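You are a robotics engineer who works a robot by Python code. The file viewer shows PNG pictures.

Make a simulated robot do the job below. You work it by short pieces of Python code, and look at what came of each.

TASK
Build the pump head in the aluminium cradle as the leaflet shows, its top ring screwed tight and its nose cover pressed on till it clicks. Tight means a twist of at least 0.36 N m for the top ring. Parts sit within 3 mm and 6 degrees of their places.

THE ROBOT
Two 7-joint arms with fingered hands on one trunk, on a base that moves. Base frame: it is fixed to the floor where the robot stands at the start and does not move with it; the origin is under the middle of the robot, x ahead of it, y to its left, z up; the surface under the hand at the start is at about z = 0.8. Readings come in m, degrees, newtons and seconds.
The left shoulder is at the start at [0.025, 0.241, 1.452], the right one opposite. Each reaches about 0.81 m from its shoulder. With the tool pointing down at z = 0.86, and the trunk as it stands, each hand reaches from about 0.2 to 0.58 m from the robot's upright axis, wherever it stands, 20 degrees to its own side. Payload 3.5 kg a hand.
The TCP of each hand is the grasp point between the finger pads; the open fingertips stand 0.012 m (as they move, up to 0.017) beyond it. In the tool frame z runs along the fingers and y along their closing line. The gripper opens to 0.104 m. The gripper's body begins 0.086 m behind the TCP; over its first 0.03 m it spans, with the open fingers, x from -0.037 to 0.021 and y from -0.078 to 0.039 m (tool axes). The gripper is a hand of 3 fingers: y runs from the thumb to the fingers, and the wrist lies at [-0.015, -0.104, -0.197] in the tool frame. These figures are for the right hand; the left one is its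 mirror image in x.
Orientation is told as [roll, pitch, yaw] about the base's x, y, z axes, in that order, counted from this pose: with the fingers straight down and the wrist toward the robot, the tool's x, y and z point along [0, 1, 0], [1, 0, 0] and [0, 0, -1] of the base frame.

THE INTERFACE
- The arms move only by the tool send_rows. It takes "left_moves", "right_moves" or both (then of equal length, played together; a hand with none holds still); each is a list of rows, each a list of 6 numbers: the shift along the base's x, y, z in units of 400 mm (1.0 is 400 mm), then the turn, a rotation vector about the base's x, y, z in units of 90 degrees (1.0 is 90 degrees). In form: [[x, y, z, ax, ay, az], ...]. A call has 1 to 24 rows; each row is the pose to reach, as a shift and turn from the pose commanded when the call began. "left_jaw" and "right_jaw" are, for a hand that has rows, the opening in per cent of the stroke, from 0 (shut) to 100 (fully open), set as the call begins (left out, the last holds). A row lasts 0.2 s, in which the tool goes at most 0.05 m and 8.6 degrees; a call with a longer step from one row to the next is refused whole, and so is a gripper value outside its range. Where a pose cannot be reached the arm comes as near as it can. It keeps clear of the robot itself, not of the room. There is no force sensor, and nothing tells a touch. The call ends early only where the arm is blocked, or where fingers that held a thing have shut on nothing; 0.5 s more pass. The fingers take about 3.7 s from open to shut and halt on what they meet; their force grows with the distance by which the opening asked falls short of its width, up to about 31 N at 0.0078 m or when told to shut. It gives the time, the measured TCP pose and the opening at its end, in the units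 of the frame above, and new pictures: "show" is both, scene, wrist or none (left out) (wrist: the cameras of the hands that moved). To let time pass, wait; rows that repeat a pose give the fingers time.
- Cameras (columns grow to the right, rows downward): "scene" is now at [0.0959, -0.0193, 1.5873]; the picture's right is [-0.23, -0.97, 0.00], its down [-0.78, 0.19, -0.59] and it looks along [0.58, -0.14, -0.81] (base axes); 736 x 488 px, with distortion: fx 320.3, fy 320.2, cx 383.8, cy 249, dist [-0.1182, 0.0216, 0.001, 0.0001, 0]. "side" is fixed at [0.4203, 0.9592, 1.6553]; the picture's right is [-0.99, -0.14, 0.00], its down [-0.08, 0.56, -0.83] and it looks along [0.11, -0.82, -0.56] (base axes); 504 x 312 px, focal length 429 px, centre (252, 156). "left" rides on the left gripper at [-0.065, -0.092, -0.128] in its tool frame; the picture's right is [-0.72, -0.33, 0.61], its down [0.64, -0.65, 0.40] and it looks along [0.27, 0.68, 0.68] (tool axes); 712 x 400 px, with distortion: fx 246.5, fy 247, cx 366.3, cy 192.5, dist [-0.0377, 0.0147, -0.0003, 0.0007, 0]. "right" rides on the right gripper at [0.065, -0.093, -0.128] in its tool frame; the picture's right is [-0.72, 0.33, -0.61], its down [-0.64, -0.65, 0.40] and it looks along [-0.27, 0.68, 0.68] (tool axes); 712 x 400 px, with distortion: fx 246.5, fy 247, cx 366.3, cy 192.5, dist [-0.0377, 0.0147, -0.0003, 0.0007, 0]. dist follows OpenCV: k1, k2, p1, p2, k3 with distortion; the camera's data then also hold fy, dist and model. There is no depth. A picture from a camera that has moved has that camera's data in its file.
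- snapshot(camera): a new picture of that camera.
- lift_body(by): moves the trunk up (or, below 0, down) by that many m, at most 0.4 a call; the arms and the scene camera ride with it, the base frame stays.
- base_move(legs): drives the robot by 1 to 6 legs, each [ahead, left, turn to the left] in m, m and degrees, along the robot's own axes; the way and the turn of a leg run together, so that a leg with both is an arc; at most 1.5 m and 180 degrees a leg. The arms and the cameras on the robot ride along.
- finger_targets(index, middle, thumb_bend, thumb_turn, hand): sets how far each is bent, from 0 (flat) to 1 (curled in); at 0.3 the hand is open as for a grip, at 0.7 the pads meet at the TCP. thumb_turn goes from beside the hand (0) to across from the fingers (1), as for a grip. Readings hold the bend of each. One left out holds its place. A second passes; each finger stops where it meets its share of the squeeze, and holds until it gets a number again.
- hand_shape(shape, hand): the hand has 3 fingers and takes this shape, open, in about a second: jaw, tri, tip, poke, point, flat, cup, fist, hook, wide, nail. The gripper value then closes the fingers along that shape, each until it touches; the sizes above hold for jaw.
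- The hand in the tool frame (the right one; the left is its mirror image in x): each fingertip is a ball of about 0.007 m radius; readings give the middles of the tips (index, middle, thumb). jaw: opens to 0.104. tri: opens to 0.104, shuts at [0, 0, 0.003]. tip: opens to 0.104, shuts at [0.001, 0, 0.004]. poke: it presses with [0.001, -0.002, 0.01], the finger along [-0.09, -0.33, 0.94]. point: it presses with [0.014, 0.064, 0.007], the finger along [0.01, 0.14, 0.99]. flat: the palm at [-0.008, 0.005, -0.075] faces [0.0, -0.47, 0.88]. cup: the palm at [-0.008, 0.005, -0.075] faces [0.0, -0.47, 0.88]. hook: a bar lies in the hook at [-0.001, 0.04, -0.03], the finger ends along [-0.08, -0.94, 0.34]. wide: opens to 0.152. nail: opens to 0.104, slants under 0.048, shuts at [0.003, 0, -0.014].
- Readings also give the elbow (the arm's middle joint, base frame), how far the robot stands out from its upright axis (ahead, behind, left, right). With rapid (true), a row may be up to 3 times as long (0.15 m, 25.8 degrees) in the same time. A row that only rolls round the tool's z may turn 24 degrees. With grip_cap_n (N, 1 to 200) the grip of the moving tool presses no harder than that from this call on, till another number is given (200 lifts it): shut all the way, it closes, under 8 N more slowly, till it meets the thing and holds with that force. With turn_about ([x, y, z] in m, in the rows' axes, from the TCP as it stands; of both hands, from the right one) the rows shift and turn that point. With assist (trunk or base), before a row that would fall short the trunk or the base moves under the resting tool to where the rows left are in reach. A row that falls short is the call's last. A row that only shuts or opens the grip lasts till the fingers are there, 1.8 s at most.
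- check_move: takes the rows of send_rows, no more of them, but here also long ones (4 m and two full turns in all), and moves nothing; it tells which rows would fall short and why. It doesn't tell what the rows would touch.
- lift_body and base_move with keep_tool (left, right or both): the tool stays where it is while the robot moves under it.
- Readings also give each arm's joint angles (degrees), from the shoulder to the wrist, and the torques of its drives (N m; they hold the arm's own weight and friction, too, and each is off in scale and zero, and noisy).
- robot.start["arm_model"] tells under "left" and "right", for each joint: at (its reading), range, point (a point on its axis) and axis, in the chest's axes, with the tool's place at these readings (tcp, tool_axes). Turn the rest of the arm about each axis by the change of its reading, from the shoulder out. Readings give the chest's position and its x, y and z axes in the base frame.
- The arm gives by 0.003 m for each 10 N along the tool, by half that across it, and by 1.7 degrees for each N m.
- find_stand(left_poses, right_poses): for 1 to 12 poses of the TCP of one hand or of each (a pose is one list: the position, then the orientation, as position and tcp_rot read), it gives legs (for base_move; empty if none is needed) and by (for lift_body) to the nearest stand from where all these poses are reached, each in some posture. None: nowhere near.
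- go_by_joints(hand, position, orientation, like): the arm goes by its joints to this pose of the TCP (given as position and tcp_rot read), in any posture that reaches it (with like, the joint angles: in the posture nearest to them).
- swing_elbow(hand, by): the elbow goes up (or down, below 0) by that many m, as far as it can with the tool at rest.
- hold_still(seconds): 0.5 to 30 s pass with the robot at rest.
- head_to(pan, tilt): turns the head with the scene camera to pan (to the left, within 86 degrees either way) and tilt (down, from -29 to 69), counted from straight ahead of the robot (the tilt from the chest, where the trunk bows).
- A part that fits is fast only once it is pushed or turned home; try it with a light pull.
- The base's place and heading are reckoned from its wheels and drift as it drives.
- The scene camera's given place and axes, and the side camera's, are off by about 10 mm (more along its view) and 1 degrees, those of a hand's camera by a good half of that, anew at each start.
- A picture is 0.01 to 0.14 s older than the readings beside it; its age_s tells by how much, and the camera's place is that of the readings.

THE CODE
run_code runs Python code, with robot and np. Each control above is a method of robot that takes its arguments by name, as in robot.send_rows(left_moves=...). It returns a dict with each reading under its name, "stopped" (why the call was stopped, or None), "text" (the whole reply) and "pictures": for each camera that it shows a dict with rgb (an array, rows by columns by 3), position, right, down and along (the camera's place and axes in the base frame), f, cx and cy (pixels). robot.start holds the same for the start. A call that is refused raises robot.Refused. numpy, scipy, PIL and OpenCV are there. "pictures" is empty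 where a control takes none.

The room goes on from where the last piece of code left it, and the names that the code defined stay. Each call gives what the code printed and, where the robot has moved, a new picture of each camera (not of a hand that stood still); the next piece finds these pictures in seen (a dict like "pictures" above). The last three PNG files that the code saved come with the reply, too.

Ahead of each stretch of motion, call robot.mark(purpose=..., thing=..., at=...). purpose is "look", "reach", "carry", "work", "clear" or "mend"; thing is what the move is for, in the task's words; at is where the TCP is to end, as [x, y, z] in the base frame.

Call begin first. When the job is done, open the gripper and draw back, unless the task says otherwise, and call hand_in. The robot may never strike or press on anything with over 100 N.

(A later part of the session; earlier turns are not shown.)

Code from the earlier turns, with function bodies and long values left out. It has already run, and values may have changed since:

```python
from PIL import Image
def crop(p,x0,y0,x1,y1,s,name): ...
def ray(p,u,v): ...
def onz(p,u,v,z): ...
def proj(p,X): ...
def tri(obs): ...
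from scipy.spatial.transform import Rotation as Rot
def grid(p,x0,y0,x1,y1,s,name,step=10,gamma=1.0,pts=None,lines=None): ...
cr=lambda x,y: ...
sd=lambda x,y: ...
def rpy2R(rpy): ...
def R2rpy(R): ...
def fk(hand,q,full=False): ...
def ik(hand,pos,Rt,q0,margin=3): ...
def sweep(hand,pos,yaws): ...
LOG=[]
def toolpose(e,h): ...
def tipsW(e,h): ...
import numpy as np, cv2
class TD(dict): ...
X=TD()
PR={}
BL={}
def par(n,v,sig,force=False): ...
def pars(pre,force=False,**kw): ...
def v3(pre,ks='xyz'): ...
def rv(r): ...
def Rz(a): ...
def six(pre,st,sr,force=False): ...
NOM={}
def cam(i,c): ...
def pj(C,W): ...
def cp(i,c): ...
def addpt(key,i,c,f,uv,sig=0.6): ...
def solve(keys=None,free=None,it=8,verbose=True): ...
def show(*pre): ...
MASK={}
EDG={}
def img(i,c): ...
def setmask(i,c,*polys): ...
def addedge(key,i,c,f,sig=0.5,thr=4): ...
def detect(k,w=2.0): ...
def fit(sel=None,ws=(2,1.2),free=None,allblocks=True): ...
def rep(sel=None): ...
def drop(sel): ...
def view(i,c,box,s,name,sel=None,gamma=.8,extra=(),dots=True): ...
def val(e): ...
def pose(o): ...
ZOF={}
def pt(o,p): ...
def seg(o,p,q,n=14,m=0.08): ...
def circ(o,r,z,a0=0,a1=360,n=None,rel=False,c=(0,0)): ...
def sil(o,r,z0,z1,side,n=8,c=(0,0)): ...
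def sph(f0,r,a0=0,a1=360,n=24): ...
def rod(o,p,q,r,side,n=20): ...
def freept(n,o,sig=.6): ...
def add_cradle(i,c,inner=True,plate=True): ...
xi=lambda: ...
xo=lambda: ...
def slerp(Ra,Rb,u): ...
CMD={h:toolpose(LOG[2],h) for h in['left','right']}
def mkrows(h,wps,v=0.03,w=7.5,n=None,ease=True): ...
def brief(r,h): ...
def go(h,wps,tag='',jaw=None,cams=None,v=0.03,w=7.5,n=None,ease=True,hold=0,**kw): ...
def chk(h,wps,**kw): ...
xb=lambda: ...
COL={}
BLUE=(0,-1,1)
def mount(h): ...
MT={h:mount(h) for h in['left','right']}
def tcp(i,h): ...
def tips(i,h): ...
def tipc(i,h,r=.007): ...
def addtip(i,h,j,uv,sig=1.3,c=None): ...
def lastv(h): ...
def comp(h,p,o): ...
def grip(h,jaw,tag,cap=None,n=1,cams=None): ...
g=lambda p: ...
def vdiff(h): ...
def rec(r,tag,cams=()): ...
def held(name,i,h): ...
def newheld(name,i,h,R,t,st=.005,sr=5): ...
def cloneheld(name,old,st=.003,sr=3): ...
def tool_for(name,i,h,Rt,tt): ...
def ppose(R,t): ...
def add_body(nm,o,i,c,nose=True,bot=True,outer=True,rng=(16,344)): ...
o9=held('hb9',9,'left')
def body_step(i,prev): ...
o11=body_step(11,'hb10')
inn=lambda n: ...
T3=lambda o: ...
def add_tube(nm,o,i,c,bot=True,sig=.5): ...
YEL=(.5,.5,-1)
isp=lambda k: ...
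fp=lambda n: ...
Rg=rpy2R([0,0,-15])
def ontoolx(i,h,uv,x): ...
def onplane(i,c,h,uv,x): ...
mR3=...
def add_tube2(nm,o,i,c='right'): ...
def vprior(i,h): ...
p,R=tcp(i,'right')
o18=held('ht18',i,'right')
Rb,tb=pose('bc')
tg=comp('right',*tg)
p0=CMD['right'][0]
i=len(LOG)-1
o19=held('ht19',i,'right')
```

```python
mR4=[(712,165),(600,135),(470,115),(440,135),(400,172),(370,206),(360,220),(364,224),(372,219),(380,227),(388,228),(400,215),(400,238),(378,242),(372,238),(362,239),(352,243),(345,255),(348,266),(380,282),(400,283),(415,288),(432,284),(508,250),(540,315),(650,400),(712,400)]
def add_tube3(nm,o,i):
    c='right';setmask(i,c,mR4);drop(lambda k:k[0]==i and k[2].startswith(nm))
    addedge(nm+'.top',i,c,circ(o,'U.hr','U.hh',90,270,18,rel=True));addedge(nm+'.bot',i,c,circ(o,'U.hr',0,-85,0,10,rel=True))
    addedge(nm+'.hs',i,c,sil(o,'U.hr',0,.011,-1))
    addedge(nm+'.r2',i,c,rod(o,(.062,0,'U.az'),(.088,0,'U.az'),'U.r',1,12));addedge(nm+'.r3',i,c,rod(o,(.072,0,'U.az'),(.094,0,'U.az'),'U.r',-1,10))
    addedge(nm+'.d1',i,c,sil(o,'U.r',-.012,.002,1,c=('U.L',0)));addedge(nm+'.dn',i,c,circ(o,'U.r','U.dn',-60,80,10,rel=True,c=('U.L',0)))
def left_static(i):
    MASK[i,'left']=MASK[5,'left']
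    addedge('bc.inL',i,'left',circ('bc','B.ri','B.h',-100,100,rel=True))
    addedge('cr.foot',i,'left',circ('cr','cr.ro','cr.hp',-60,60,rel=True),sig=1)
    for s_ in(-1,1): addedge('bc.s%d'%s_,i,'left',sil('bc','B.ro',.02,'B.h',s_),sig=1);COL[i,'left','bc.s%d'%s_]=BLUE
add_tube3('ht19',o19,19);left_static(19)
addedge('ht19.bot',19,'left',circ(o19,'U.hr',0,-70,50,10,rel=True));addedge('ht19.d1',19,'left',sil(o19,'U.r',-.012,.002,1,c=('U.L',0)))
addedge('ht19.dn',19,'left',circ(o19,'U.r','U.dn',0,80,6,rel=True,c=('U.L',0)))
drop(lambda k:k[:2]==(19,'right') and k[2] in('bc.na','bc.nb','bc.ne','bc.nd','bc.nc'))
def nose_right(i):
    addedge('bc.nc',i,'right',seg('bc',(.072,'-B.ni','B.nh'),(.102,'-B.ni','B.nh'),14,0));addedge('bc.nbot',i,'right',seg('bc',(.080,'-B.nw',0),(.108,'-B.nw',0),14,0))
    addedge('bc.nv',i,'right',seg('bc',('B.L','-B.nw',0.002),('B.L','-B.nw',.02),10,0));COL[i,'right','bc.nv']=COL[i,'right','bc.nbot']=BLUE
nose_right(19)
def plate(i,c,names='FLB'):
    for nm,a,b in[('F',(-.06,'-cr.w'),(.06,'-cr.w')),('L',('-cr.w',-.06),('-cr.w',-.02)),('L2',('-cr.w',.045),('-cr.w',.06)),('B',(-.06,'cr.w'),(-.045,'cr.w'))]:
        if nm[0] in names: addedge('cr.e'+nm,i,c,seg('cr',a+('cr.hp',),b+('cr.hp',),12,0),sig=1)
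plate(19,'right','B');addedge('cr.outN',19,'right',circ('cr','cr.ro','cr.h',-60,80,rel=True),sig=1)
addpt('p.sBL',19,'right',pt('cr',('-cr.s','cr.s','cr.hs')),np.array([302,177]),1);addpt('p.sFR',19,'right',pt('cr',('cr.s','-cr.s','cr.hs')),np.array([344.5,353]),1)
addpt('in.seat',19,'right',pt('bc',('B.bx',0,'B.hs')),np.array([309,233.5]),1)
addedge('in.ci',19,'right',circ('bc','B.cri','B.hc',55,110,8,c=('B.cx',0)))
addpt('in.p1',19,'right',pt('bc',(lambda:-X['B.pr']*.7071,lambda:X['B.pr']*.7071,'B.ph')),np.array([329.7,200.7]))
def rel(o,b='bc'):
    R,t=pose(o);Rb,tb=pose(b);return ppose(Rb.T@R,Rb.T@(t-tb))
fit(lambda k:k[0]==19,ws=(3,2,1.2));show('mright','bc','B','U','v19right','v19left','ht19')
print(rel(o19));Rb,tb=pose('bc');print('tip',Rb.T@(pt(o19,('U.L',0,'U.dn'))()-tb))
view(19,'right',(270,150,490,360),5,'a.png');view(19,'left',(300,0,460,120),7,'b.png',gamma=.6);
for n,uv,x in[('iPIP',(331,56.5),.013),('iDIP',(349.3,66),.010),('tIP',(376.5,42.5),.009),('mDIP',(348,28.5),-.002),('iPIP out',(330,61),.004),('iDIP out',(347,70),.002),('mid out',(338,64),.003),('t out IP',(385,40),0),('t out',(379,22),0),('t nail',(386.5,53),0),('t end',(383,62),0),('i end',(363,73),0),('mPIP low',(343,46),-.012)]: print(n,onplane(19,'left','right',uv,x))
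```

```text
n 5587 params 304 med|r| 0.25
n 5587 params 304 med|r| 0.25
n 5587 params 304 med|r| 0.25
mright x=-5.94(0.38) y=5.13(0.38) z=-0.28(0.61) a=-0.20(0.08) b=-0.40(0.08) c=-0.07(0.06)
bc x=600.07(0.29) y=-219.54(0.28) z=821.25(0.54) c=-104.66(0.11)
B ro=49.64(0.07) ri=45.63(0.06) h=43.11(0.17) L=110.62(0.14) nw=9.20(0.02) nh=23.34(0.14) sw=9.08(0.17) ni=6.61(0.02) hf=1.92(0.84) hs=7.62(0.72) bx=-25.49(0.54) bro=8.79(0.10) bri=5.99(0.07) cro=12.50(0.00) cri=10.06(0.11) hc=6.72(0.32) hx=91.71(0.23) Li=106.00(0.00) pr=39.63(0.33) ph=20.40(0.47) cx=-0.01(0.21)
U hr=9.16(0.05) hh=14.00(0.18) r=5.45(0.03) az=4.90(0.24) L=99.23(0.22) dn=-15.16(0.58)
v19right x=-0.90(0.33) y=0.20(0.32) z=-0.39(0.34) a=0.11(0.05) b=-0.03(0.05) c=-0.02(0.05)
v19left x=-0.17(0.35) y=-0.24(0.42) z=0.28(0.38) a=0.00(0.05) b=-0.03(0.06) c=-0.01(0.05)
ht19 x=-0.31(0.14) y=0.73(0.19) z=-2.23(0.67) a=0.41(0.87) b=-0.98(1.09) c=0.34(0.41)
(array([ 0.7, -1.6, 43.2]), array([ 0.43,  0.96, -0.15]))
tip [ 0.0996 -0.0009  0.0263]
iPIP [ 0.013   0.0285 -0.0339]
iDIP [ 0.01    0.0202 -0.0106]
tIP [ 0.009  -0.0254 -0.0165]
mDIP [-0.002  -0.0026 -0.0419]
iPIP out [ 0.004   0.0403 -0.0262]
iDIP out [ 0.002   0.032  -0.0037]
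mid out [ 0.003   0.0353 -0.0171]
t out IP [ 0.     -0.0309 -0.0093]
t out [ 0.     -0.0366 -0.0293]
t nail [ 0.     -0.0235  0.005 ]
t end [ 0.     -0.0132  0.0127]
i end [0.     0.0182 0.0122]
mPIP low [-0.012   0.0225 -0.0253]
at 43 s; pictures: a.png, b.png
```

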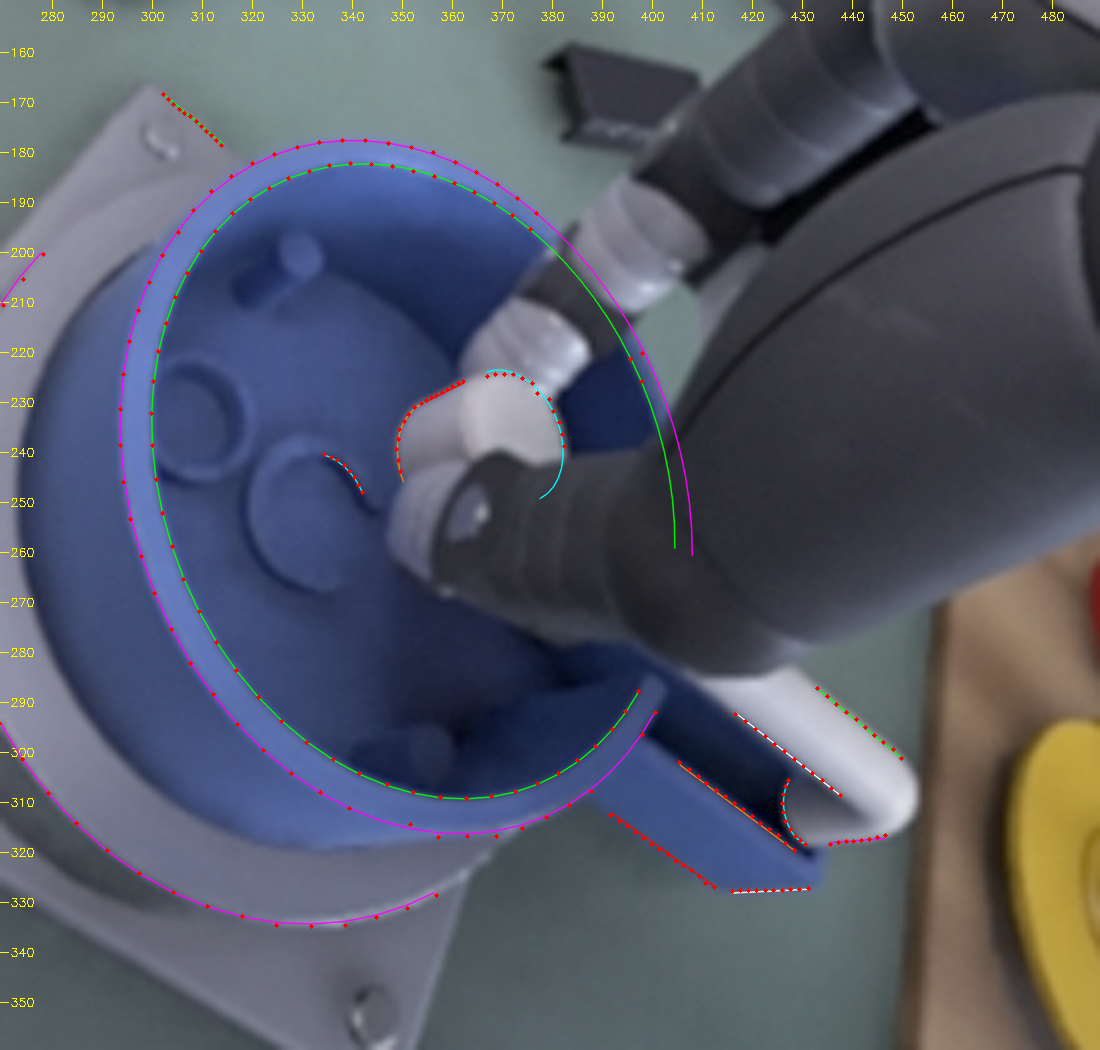

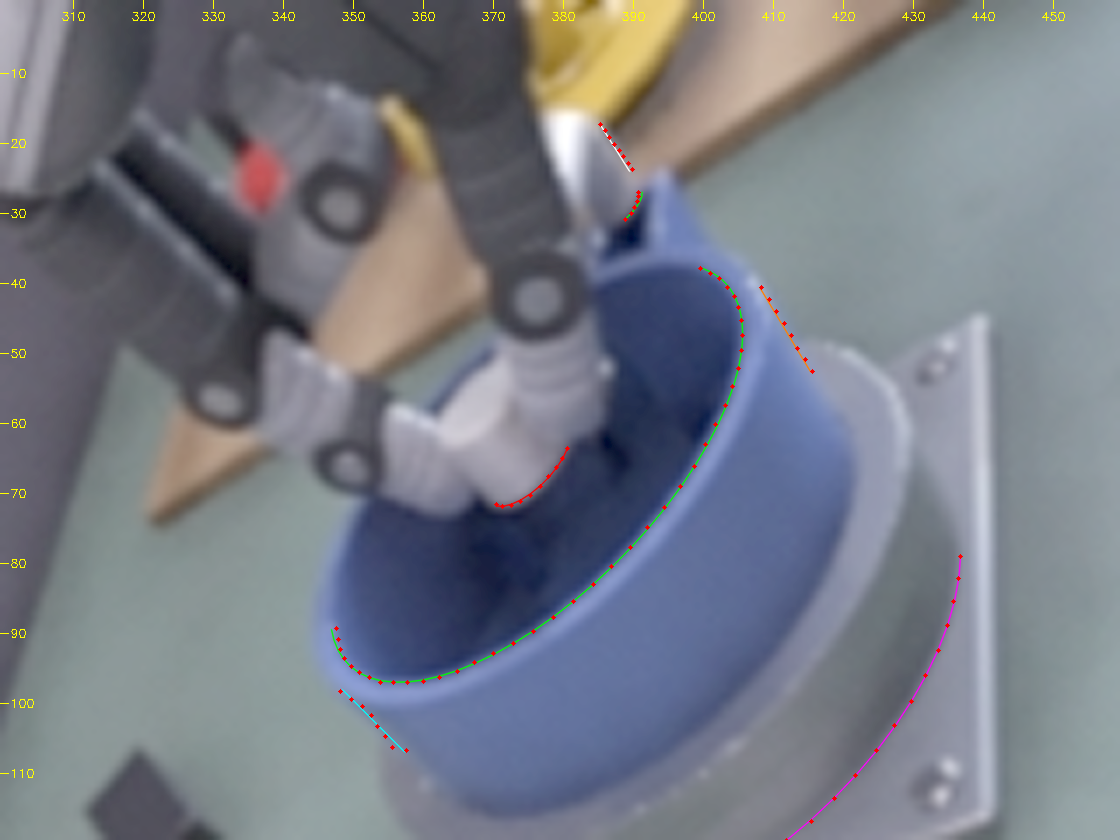

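```python
def tube_step(i,prev):
    nm='ht%d'%i;cloneheld(nm,prev,.0007,1);o=held(nm,i,'right');add_tube3(nm,o,i);left_static(i)
    add_body('bc','bc',i,'right',bot=False,nose=False);nose_right(i);addedge('cr.outN',i,'right',circ('cr','cr.ro','cr.h',-60,80,rel=True),sig=1)
    return o
Rb,tb=pose('bc')
t1=comp('right',*tool_for('ht19',19,'right',Rb,tb+[0,0,.042]));t2=comp('right',*tool_for('ht19',19,'right',Rb,tb+[0,0,.026]))
e=go('right',[t1,t2],'R tube elbow in',cams=['right','left'],v=0.004,hold=1)
o20=tube_step(20,'ht19');drop(lambda k:k[0]==20 and k[2] in('ht20.dn','ht20.d1'))
fit(lambda k:k[0]==20,ws=(2.5,1.5,1.2));show('v20right','ht20')
print(rel(o20));Rb,tb=pose('bc');print('tip',Rb.T@(pt(o20,('U.L',0,'U.dn'))()-tb))
view(20,'right',(270,140,490,350),5,'a.png');view(20,'left',(300,0,460,120),7,'b.png',gamma=.6,extra=[circ(o20,'U.hr','U.hh'),sph(pt(o20,('U.L',0,'U.az')),'U.r')]);
```

```text
# 20 R tube elbow in stopped: None
t 44.5 pos [0.6008, -0.2183, 0.8626] rot [-0.9, -0.4, -15.8] w 0.0115 bend [0.65, 1.0, 0.65, 1.0]
 tips [[0.0008, 0.0125, 0.0035], [-0.0085, -0.0021, -0.0591], [-0.0001, -0.0149, 0.0031]] 
 q [13.5, 15.1, -53.3, 110.0, -14.0, -83.1, 55.7] tau [5.79, -1.31, 2.46, 5.27, -0.51, 0.31, 0.05] chest [0.277, -0.0698, 1.312]
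 cmd [ 0.6028 -0.218   0.8613] [ -0.9  -0.1 -15.8]
["right joints allow a turn about the tool's z of: [40.0, -250.0]"]
n 5879 params 322 med|r| 0.25
n 5878 params 322 med|r| 0.25
n 5878 params 322 med|r| 0.25
v20right x=-0.84(0.28) y=0.19(0.28) z=0.01(0.29) a=0.00(0.05) b=0.03(0.05) c=-0.07(0.05)
ht20 x=0.07(0.14) y=-0.03(0.18) z=-0.19(0.65) a=0.65(0.84) b=0.19(0.93) c=0.24(0.34)
(array([-0.6, -0.2, 27.9]), array([-0.23,  0.32,  0.87]))
tip [ 0.0985 -0.0004  0.0123]
at 45 s; pictures: scene, right, side, a.png, b.png
```

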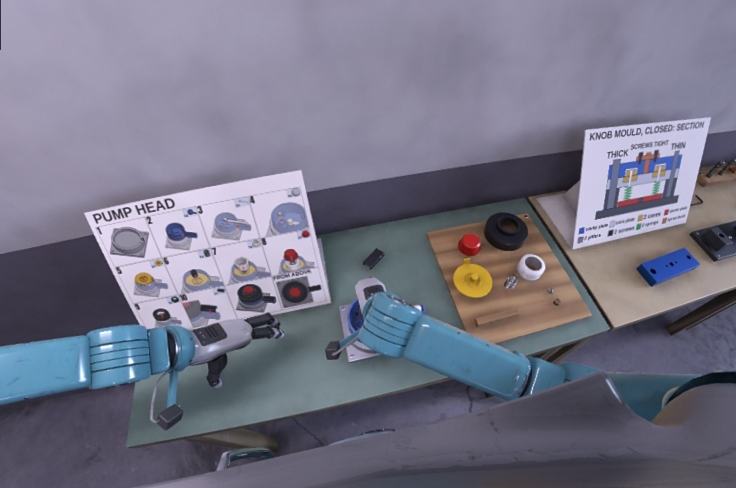

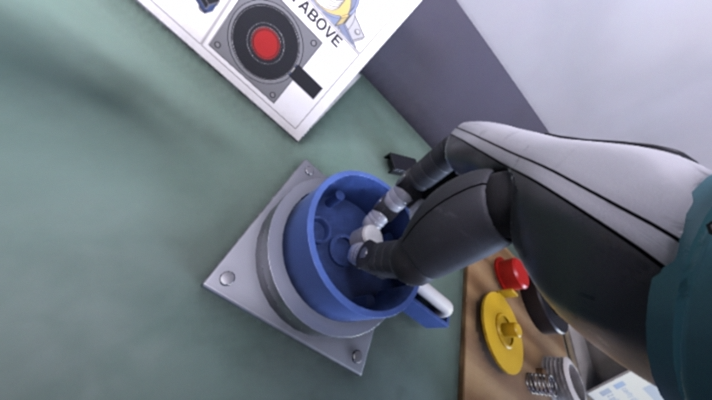

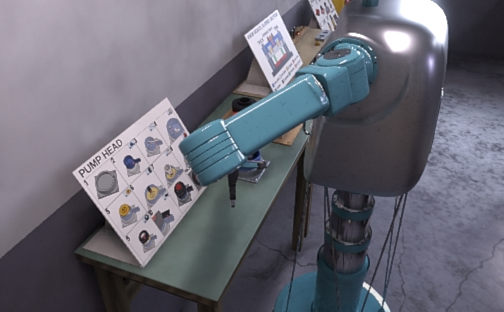

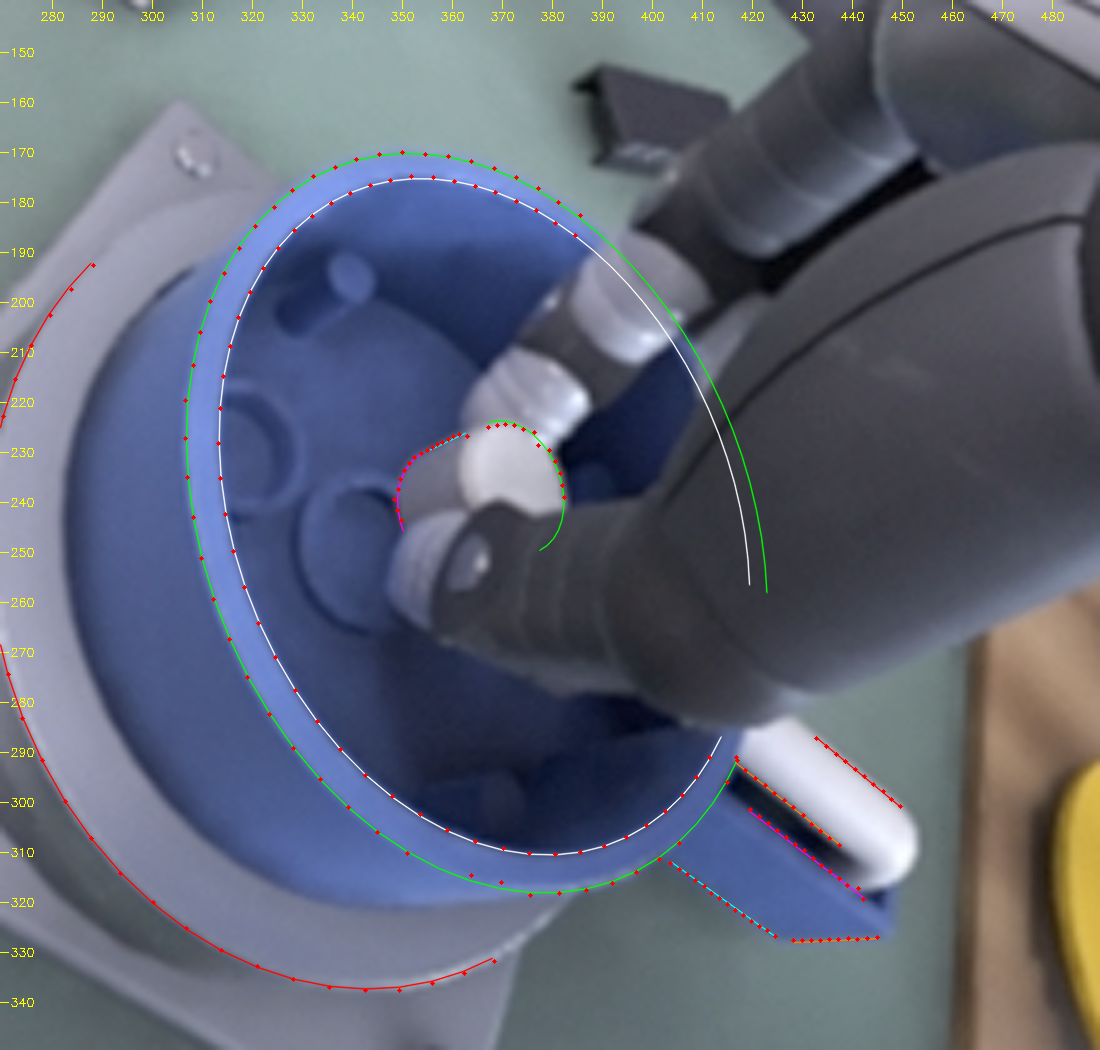

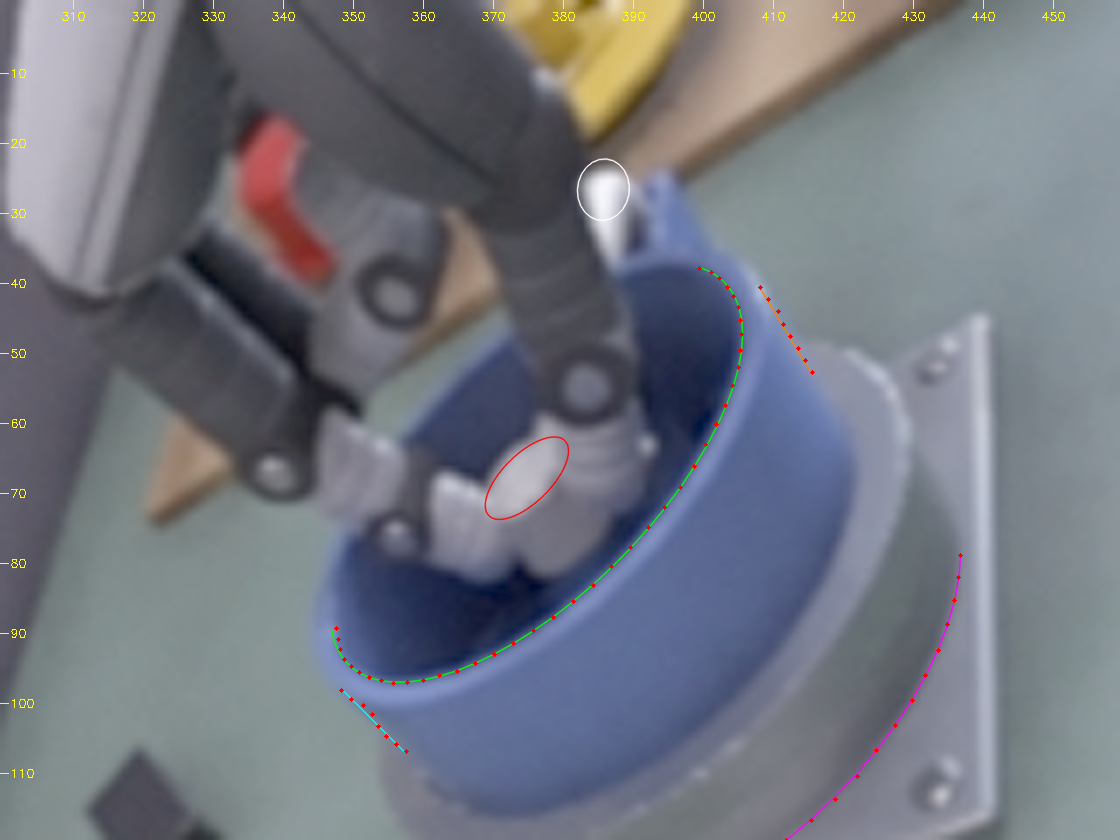

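```python
p0=CMD['right'][0];Rb,tb=pose('bc')
e=go('right',[(p0+Rb@np.array([.0005,.0003,-.004]),None),(p0+Rb@np.array([.0005,.0003,-.0226]),None)],'R tube seated',cams=['right','left'],v=0.005,hold=1)
o21=tube_step(21,'ht20');drop(lambda k:k[0]==21 and k[2] in('ht21.dn','ht21.d1','ht21.r2','ht21.r3','bc.nc'))
fit(lambda k:k[0]==21,ws=(2.5,1.5,1.2));show('v21right','ht21')
print(rel(o21));Rb,tb=pose('bc');print('tip',Rb.T@(pt(o21,('U.L',0,'U.dn'))()-tb))
view(21,'right',(290,140,490,350),6,'a.png',gamma=.6,dots=False,extra=[circ('bc','B.cri','B.hc',50,310),circ('bc',.0125,'B.hc',50,310)]);grid(LOG[21]['pictures']['right'],325,200,405,280,12,'b.png',gamma=.6);
```

```text
# 21 R tube seated stopped: None
t 46.1 pos [0.6036, -0.2194, 0.838] rot [-0.8, -0.4, -15.8] w 0.0116 bend [0.65, 1.0, 0.65, 1.0]
 tips [[0.0011, 0.0125, 0.0039], [-0.0085, -0.0021, -0.0591], [-0.0001, -0.0149, 0.0031]] 
 q [12.6, 15.1, -53.5, 105.8, -15.0, -78.5, 57.1] tau [5.49, -2.03, 2.19, 4.55, -0.42, 0.23, 0.06] chest [0.277, -0.0697, 1.312]
 cmd [ 0.603  -0.2186  0.8387] [ -0.9  -0.1 -15.8]
["right joints allow a turn about the tool's z of: [40.0, -240.0]"]
n 6130 params 340 med|r| 0.25
n 6130 params 340 med|r| 0.25
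n 6131 params 340 med|r| 0.25
v21right x=-0.34(0.25) y=-0.71(0.25) z=-0.02(0.26) a=-0.01(0.05) b=-0.04(0.05) c=-0.03(0.05)
ht21 x=0.23(0.14) y=-0.13(0.18) z=0.36(0.66) a=0.39(0.96) b=-0.19(0.98) c=0.47(0.95)
(array([0.4, 1.5, 4.8]), array([-0.2 ,  0.91,  1.16]))
tip [ 0.0994  0.0014 -0.012 ]
at 46 s; pictures: scene, right, side, a.png, b.png
```

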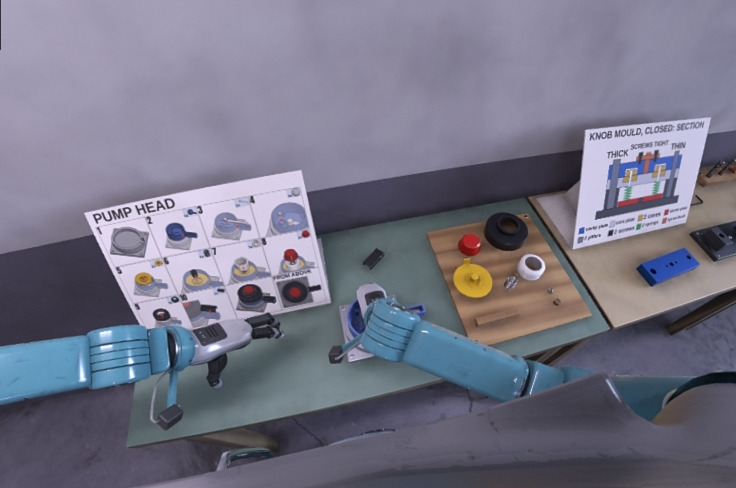

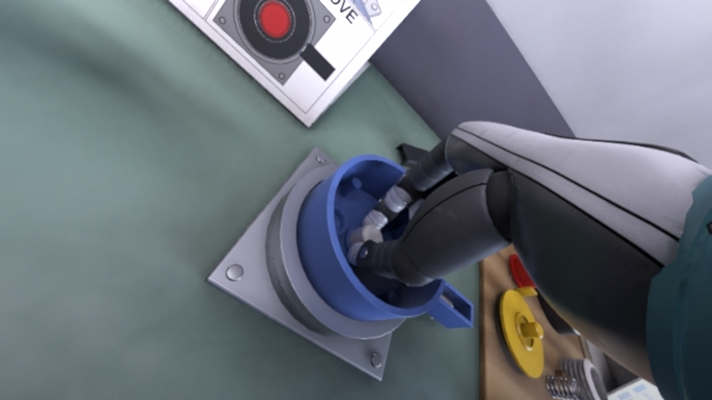

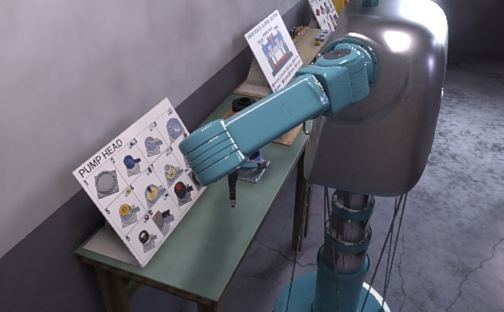

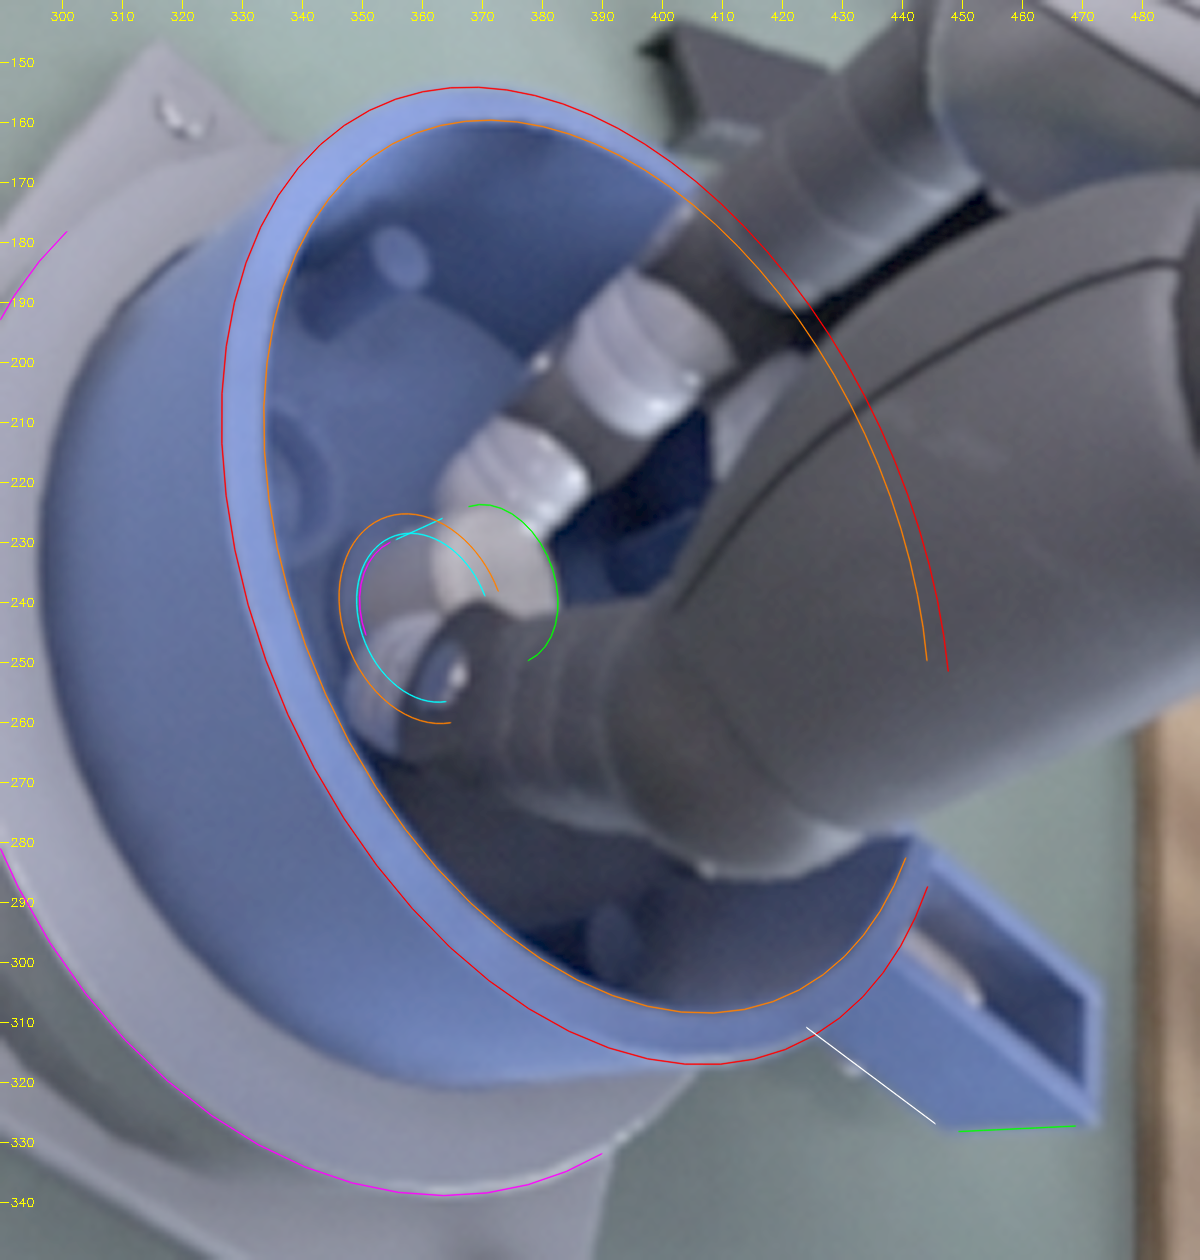

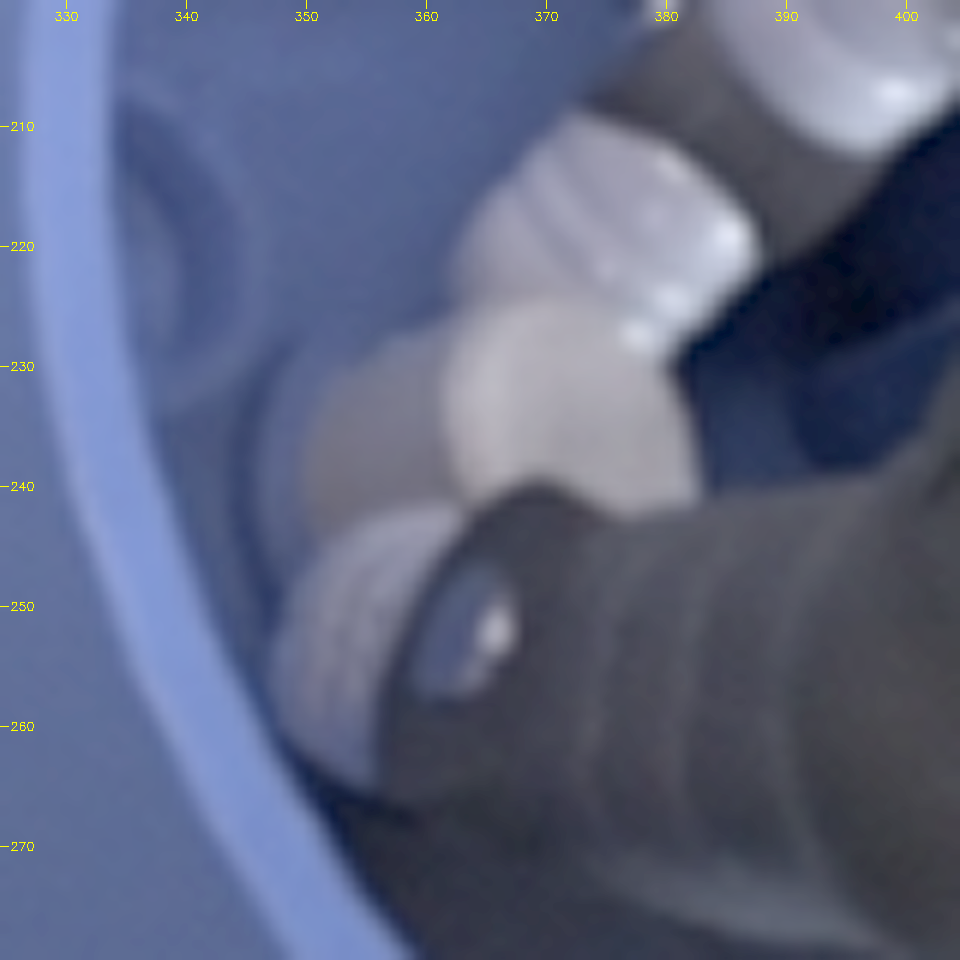

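```python
p0=CMD['right'][0];Rb,tb=pose('bc')
e=go('right',[(p0+Rb@np.array([-.0002,-.0011,-.0005]),None)],'R tube centred',cams=[],n=1)
robot.mark(purpose='clear',thing='white tube',at=[0.60,-0.22,0.885])
e=grip('right',22,'R release tube',cams=['right'])
p0=CMD['right'][0]
e=go('right',[(p0+[0,0,.048],None)],'R out of body',cams=['right','left'],v=0.02)
i=len(LOG)-1
pars('ts',x=(X['bc.x'],.002),y=(X['bc.y'],.002),z=(X['bc.z']+.003,.003),c=(X['bc.c'],.02))
setmask(i,'right',mR3);add_body('bc','bc',i,'right',bot=False,nose=False);nose_right(i);addedge('cr.outN',i,'right',circ('cr','cr.ro','cr.h',-60,80,rel=True),sig=1)
addedge('ts.top',i,'right',circ('ts','U.hr','U.hh',0,360,30,rel=True))
fit(lambda k:k[0]==i,ws=(2.5,1.5,1.2));print(rel('ts'));show('ts')
view(i,'right',(280,170,460,340),6,'a.png',gamma=.6,extra=[circ('ts','U.hr',0)]);grid(LOG[i]['pictures']['right'],290,210,380,290,12,'b.png',gamma=.6);
```

```text
# 22 R tube centred stopped: None
t 46.4 pos [0.6004, -0.2184, 0.8382] rot [-0.9, -0.4, -15.8] w 0.0116 bend [0.65, 1.0, 0.65, 1.0]
 tips [[0.0018, 0.0126, 0.0038], [-0.0085, -0.0021, -0.0591], [-0.0001, -0.0149, 0.0031]] 
 q [12.5, 15.1, -53.6, 105.9, -15.1, -78.6, 57.2] tau [5.07, -2.09, 2.36, 4.57, -0.35, 0.1, -0.01] chest [0.277, -0.0697, 1.312]
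 cmd [ 0.602  -0.2181  0.8382] [ -0.9  -0.1 -15.8]
["right joints allow a turn about the tool's z of: [40.0, -240.0]"]
# 23 R release tube stopped: None
t 48.0 pos [0.6003, -0.2183, 0.8379] rot [-0.9, -0.4, -15.8] w 0.0216 bend [0.6, 0.95, 0.62, 1.0]
 tips [[-0.0001, 0.0195, 0.0041], [-0.0093, -0.0045, -0.0501], [-0.0003, -0.0198, 0.0032]] 
 q [12.5, 15.1, -53.6, 105.9, -15.1, -78.7, 57.2] tau [6.29, -1.7, 2.37, 5.07, -0.43, 0.19, -0.01] chest [0.277, -0.0697, 1.312]
 cmd [ 0.602  -0.2181  0.8382] [ -0.9  -0.1 -15.8]
["right joints allow a turn about the tool's z of: [40.0, -240.0]"]
# 24 R out of body stopped: None
t 49.2 pos [0.6007, -0.2187, 0.8873] rot [-0.8, -0.4, -15.8] w 0.0216 bend [0.6, 0.93, 0.62, 1.0]
 tips [[-0.0001, 0.0195, 0.0041], [-0.0091, -0.004, -0.0469], [-0.0003, -0.0198, 0.0032]] 
 q [14.7, 15.2, -52.9, 114.2, -12.7, -87.7, 54.4] tau [6.76, -2.24, 2.7, 5.02, -0.39, 0.17, -0.04] chest [0.277, -0.0697, 1.312]
 cmd [ 0.602  -0.2181  0.8862] [ -0.9  -0.1 -15.8]
["right joints allow a turn about the tool's z of: [40.0, -250.0]"]
n 6332 params 350 med|r| 0.25
n 6332 params 350 med|r| 0.25
n 6331 params 350 med|r| 0.25
(array([0.6, 1.3, 2. ]), array([-0.02,  0.  ,  0.  ]))
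ts x=601.17(0.68) y=-220.29(0.80) z=823.18(1.44) c=-104.53(1.15)
at 49 s; pictures: scene, right, side, a.png, b.png
```

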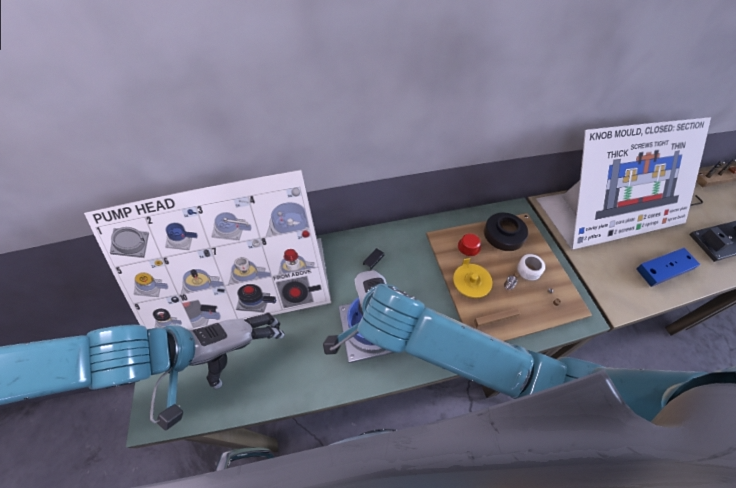

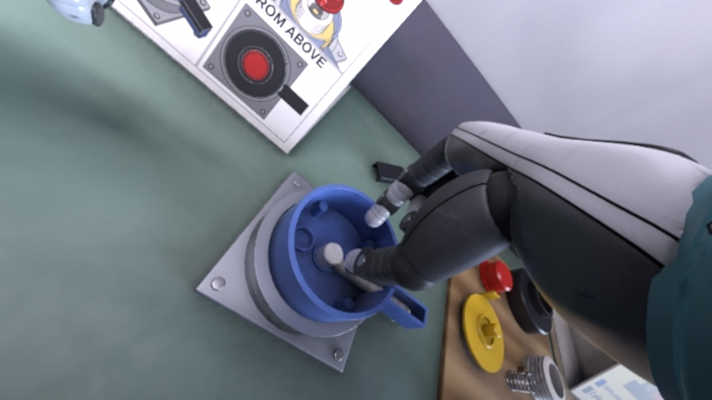

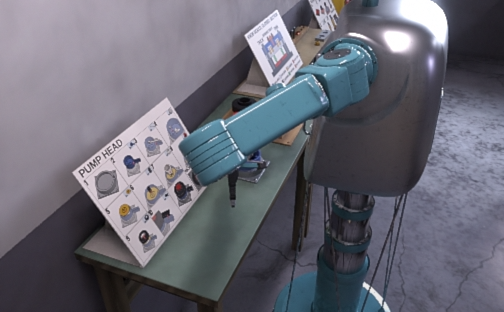

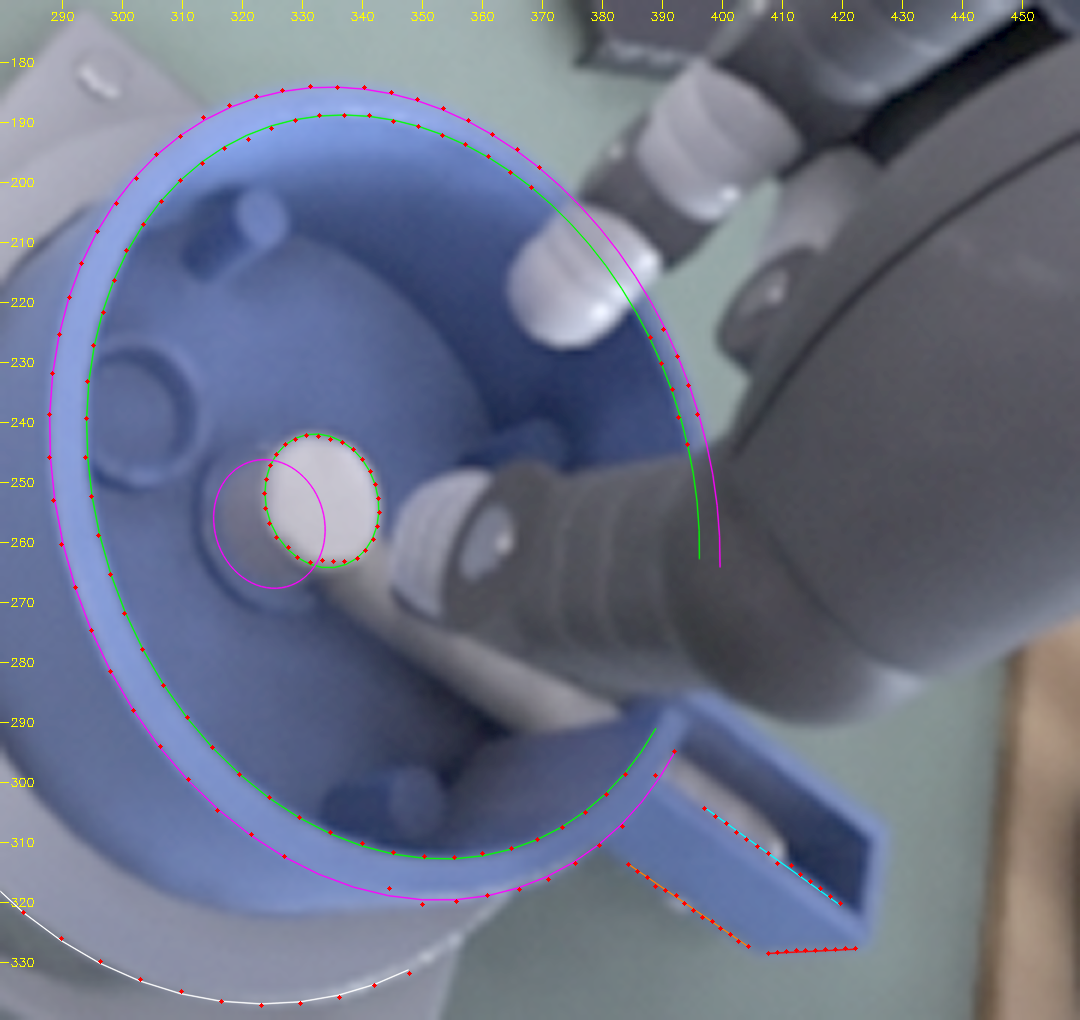

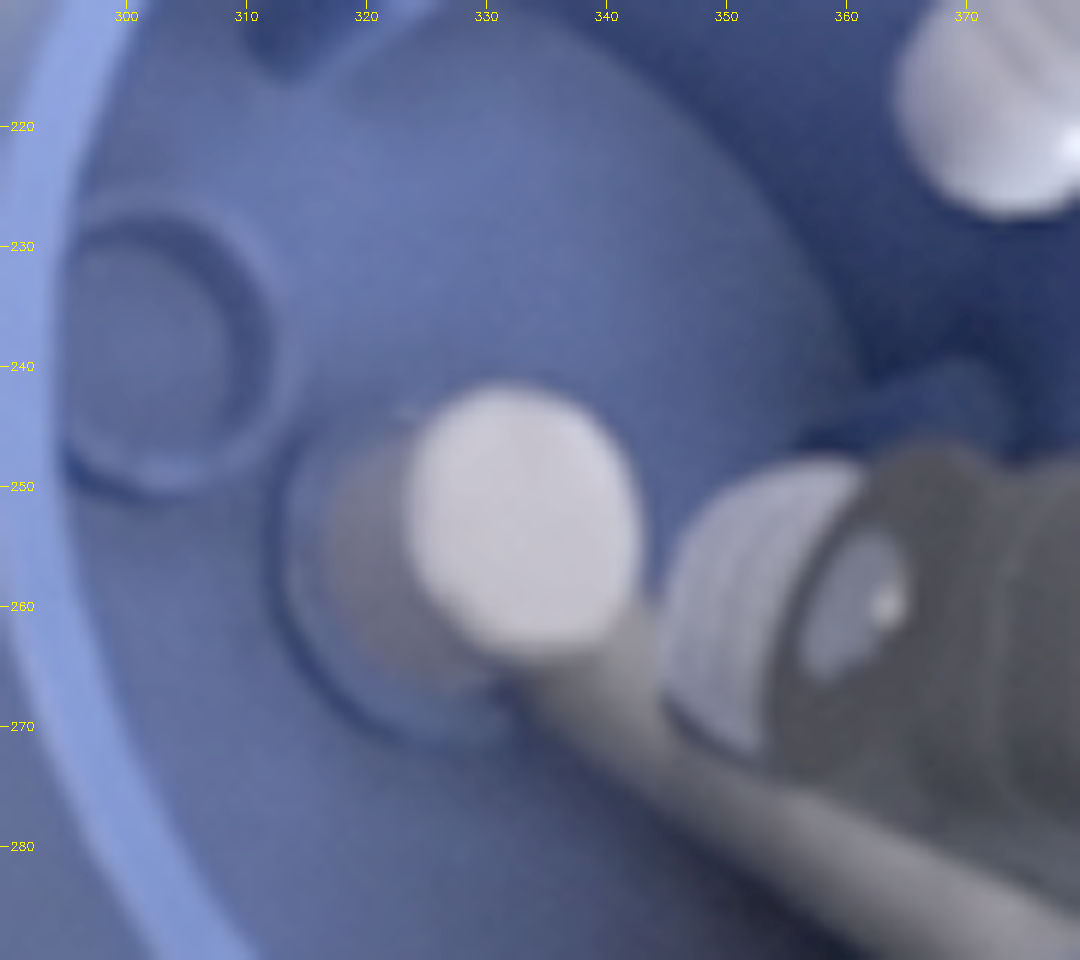

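```python
ob=[(1,'right',(285.3,302.5)),(14,'right',(467.7,324.6)),(3,'scene',(550.3,290.3)),(21,'scene',(550.3,290.3))]
W,res=T3(ob);print(W,res)
pars('ba',x=(W[0],.005),y=(W[1],.005));par('A.r',.006,.002);ZOF['ba']=('bd.z','A.r')
ims=[]
for i in(1,14,15,18):
    addedge('ba.s',i,'right',sph(pt('ba',(0,0,0)),'A.r'),sig=.7);COL[i,'right','ba.s']=(1,0,-1)
addedge('ye.r',18,'right',circ('ye','Y.r',0,20,170),sig=1);COL[18,'right','ye.r']=YEL;drop(lambda k:k[2].startswith('ht18'))
fit(lambda k:k[2]=='ba.s' or k[0]==18,ws=(2.5,1.5));show('ba','A','bd')
for i in(1,14,15,18):
    u=pj(cam(i,'right'),pt('ba',(0,0,0))())[0].astype(int);ims.append(view(i,'right',(u[0]-15,u[1]-15,u[0]+15,u[1]+15),10,'a.png'))
Image.fromarray(np.hstack(ims)).save('a.png')
# seat
X['B.bri']=.0075;X['B.bro']=.0098
for i in(19,20,21,24): addedge('in.bi',i,'right',circ('bc','B.bri','B.hs',105,255,14,c=('B.bx',0),rel=True),thr=2)
for i,o in[(7,'b1'),(9,o9),(11,o11)]:
    addedge('in.bi',i,'left',circ(o,'B.bri','B.hs',110,250,14,c=('B.bx',0),rel=True),thr=2);addedge('in.bo',i,'left',circ(o,'B.bro','B.hs',-60,60,12,c=('B.bx',0),rel=True))
fit(lambda k:k[2] in('in.bi','in.bo'),ws=(1.2,1),free=inn);show('B')
Image.fromarray(np.hstack([view(24,'right',(285,215,335,265),10,'b.png',gamma=.6),view(9,'left',(335,220,385,270),10,'b.png',gamma=.6)])).save('b.png')
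def handpts(op):
    ch=[[(0.0005,.011+op,.0035,.0075),(.002,.021+.7*op,-.009,.008),(.004,.029+.3*op,-.032,.009),(.008,.02,-.07,.01)],[(0,-.012-op,.003,.009),(0,-.024-.6*op,-.0165,.0115),(0,-.03-.3*op,-.05,.013)],[(-.012,.022,-.033,.009),(-.01,-.002,-.036,.008)]]
    out=[]
    for c in ch:
        for a,b in zip(c[:-1],c[1:]): out+=[np.array(a)*(1-u)+np.array(b)*u for u in np.linspace(0,1,7)]
    return np.array(out)
def clear_(R,zc,op):
    H=handpts(op);Q=(H[:,:3]-[0,0,.005])@R.T+[X['B.bx'],0,zc];r=H[:,3]
    def cyl(cx,cy,rad,top): return np.min(np.hypot(np.maximum(np.hypot(Q[:,0]-cx,Q[:,1]-cy)-rad,0),np.maximum(Q[:,2]-top,0))-r)
    wall=np.min(np.hypot(np.maximum(.0456-np.hypot(Q[:,0],Q[:,1]),0),np.maximum(Q[:,2]-.043,0))-r)
    return np.array([wall,cyl(-.028,.028,.0038,.0204),cyl(-.028,-.028,.0038,.0204),cyl(0,0,.009,.017)])*1e3
for zc in(.014,.017):
  res=[]
  for yaw in range(-50,51,10):
    for lean in range(0,41,5):
      for l2 in(-10,0,10):
        R=rv([0,np.radians(lean),0])@rv([np.radians(l2),0,0])@rpy2R([0,0,90+yaw]);c_=clear_(R,zc,.004);res.append((c_.min(),yaw,lean,l2,np.round(c_,1)))
  res.sort(key=lambda a:-a[0]);print(zc);[print(' ',r) for r in res[:6]];[print('   ',r) for r in res if r[2]==20 and r[3]==0 and r[1] in(0,20,30)]
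```

```text
Traceback (most recent call last):
  File "code48", line 3, in <module>
    W,res=T3(ob);print(W,res)
          ~~^^^^
  File "code33", line 4, in <lambda>
    T3=lambda o:tri([(cp(i,c),*uv) for i,c,uv in o])
                      ~~^^^^^
KeyError: 'scene'
at 49 s; pictures: none, as the robot has not moved
```

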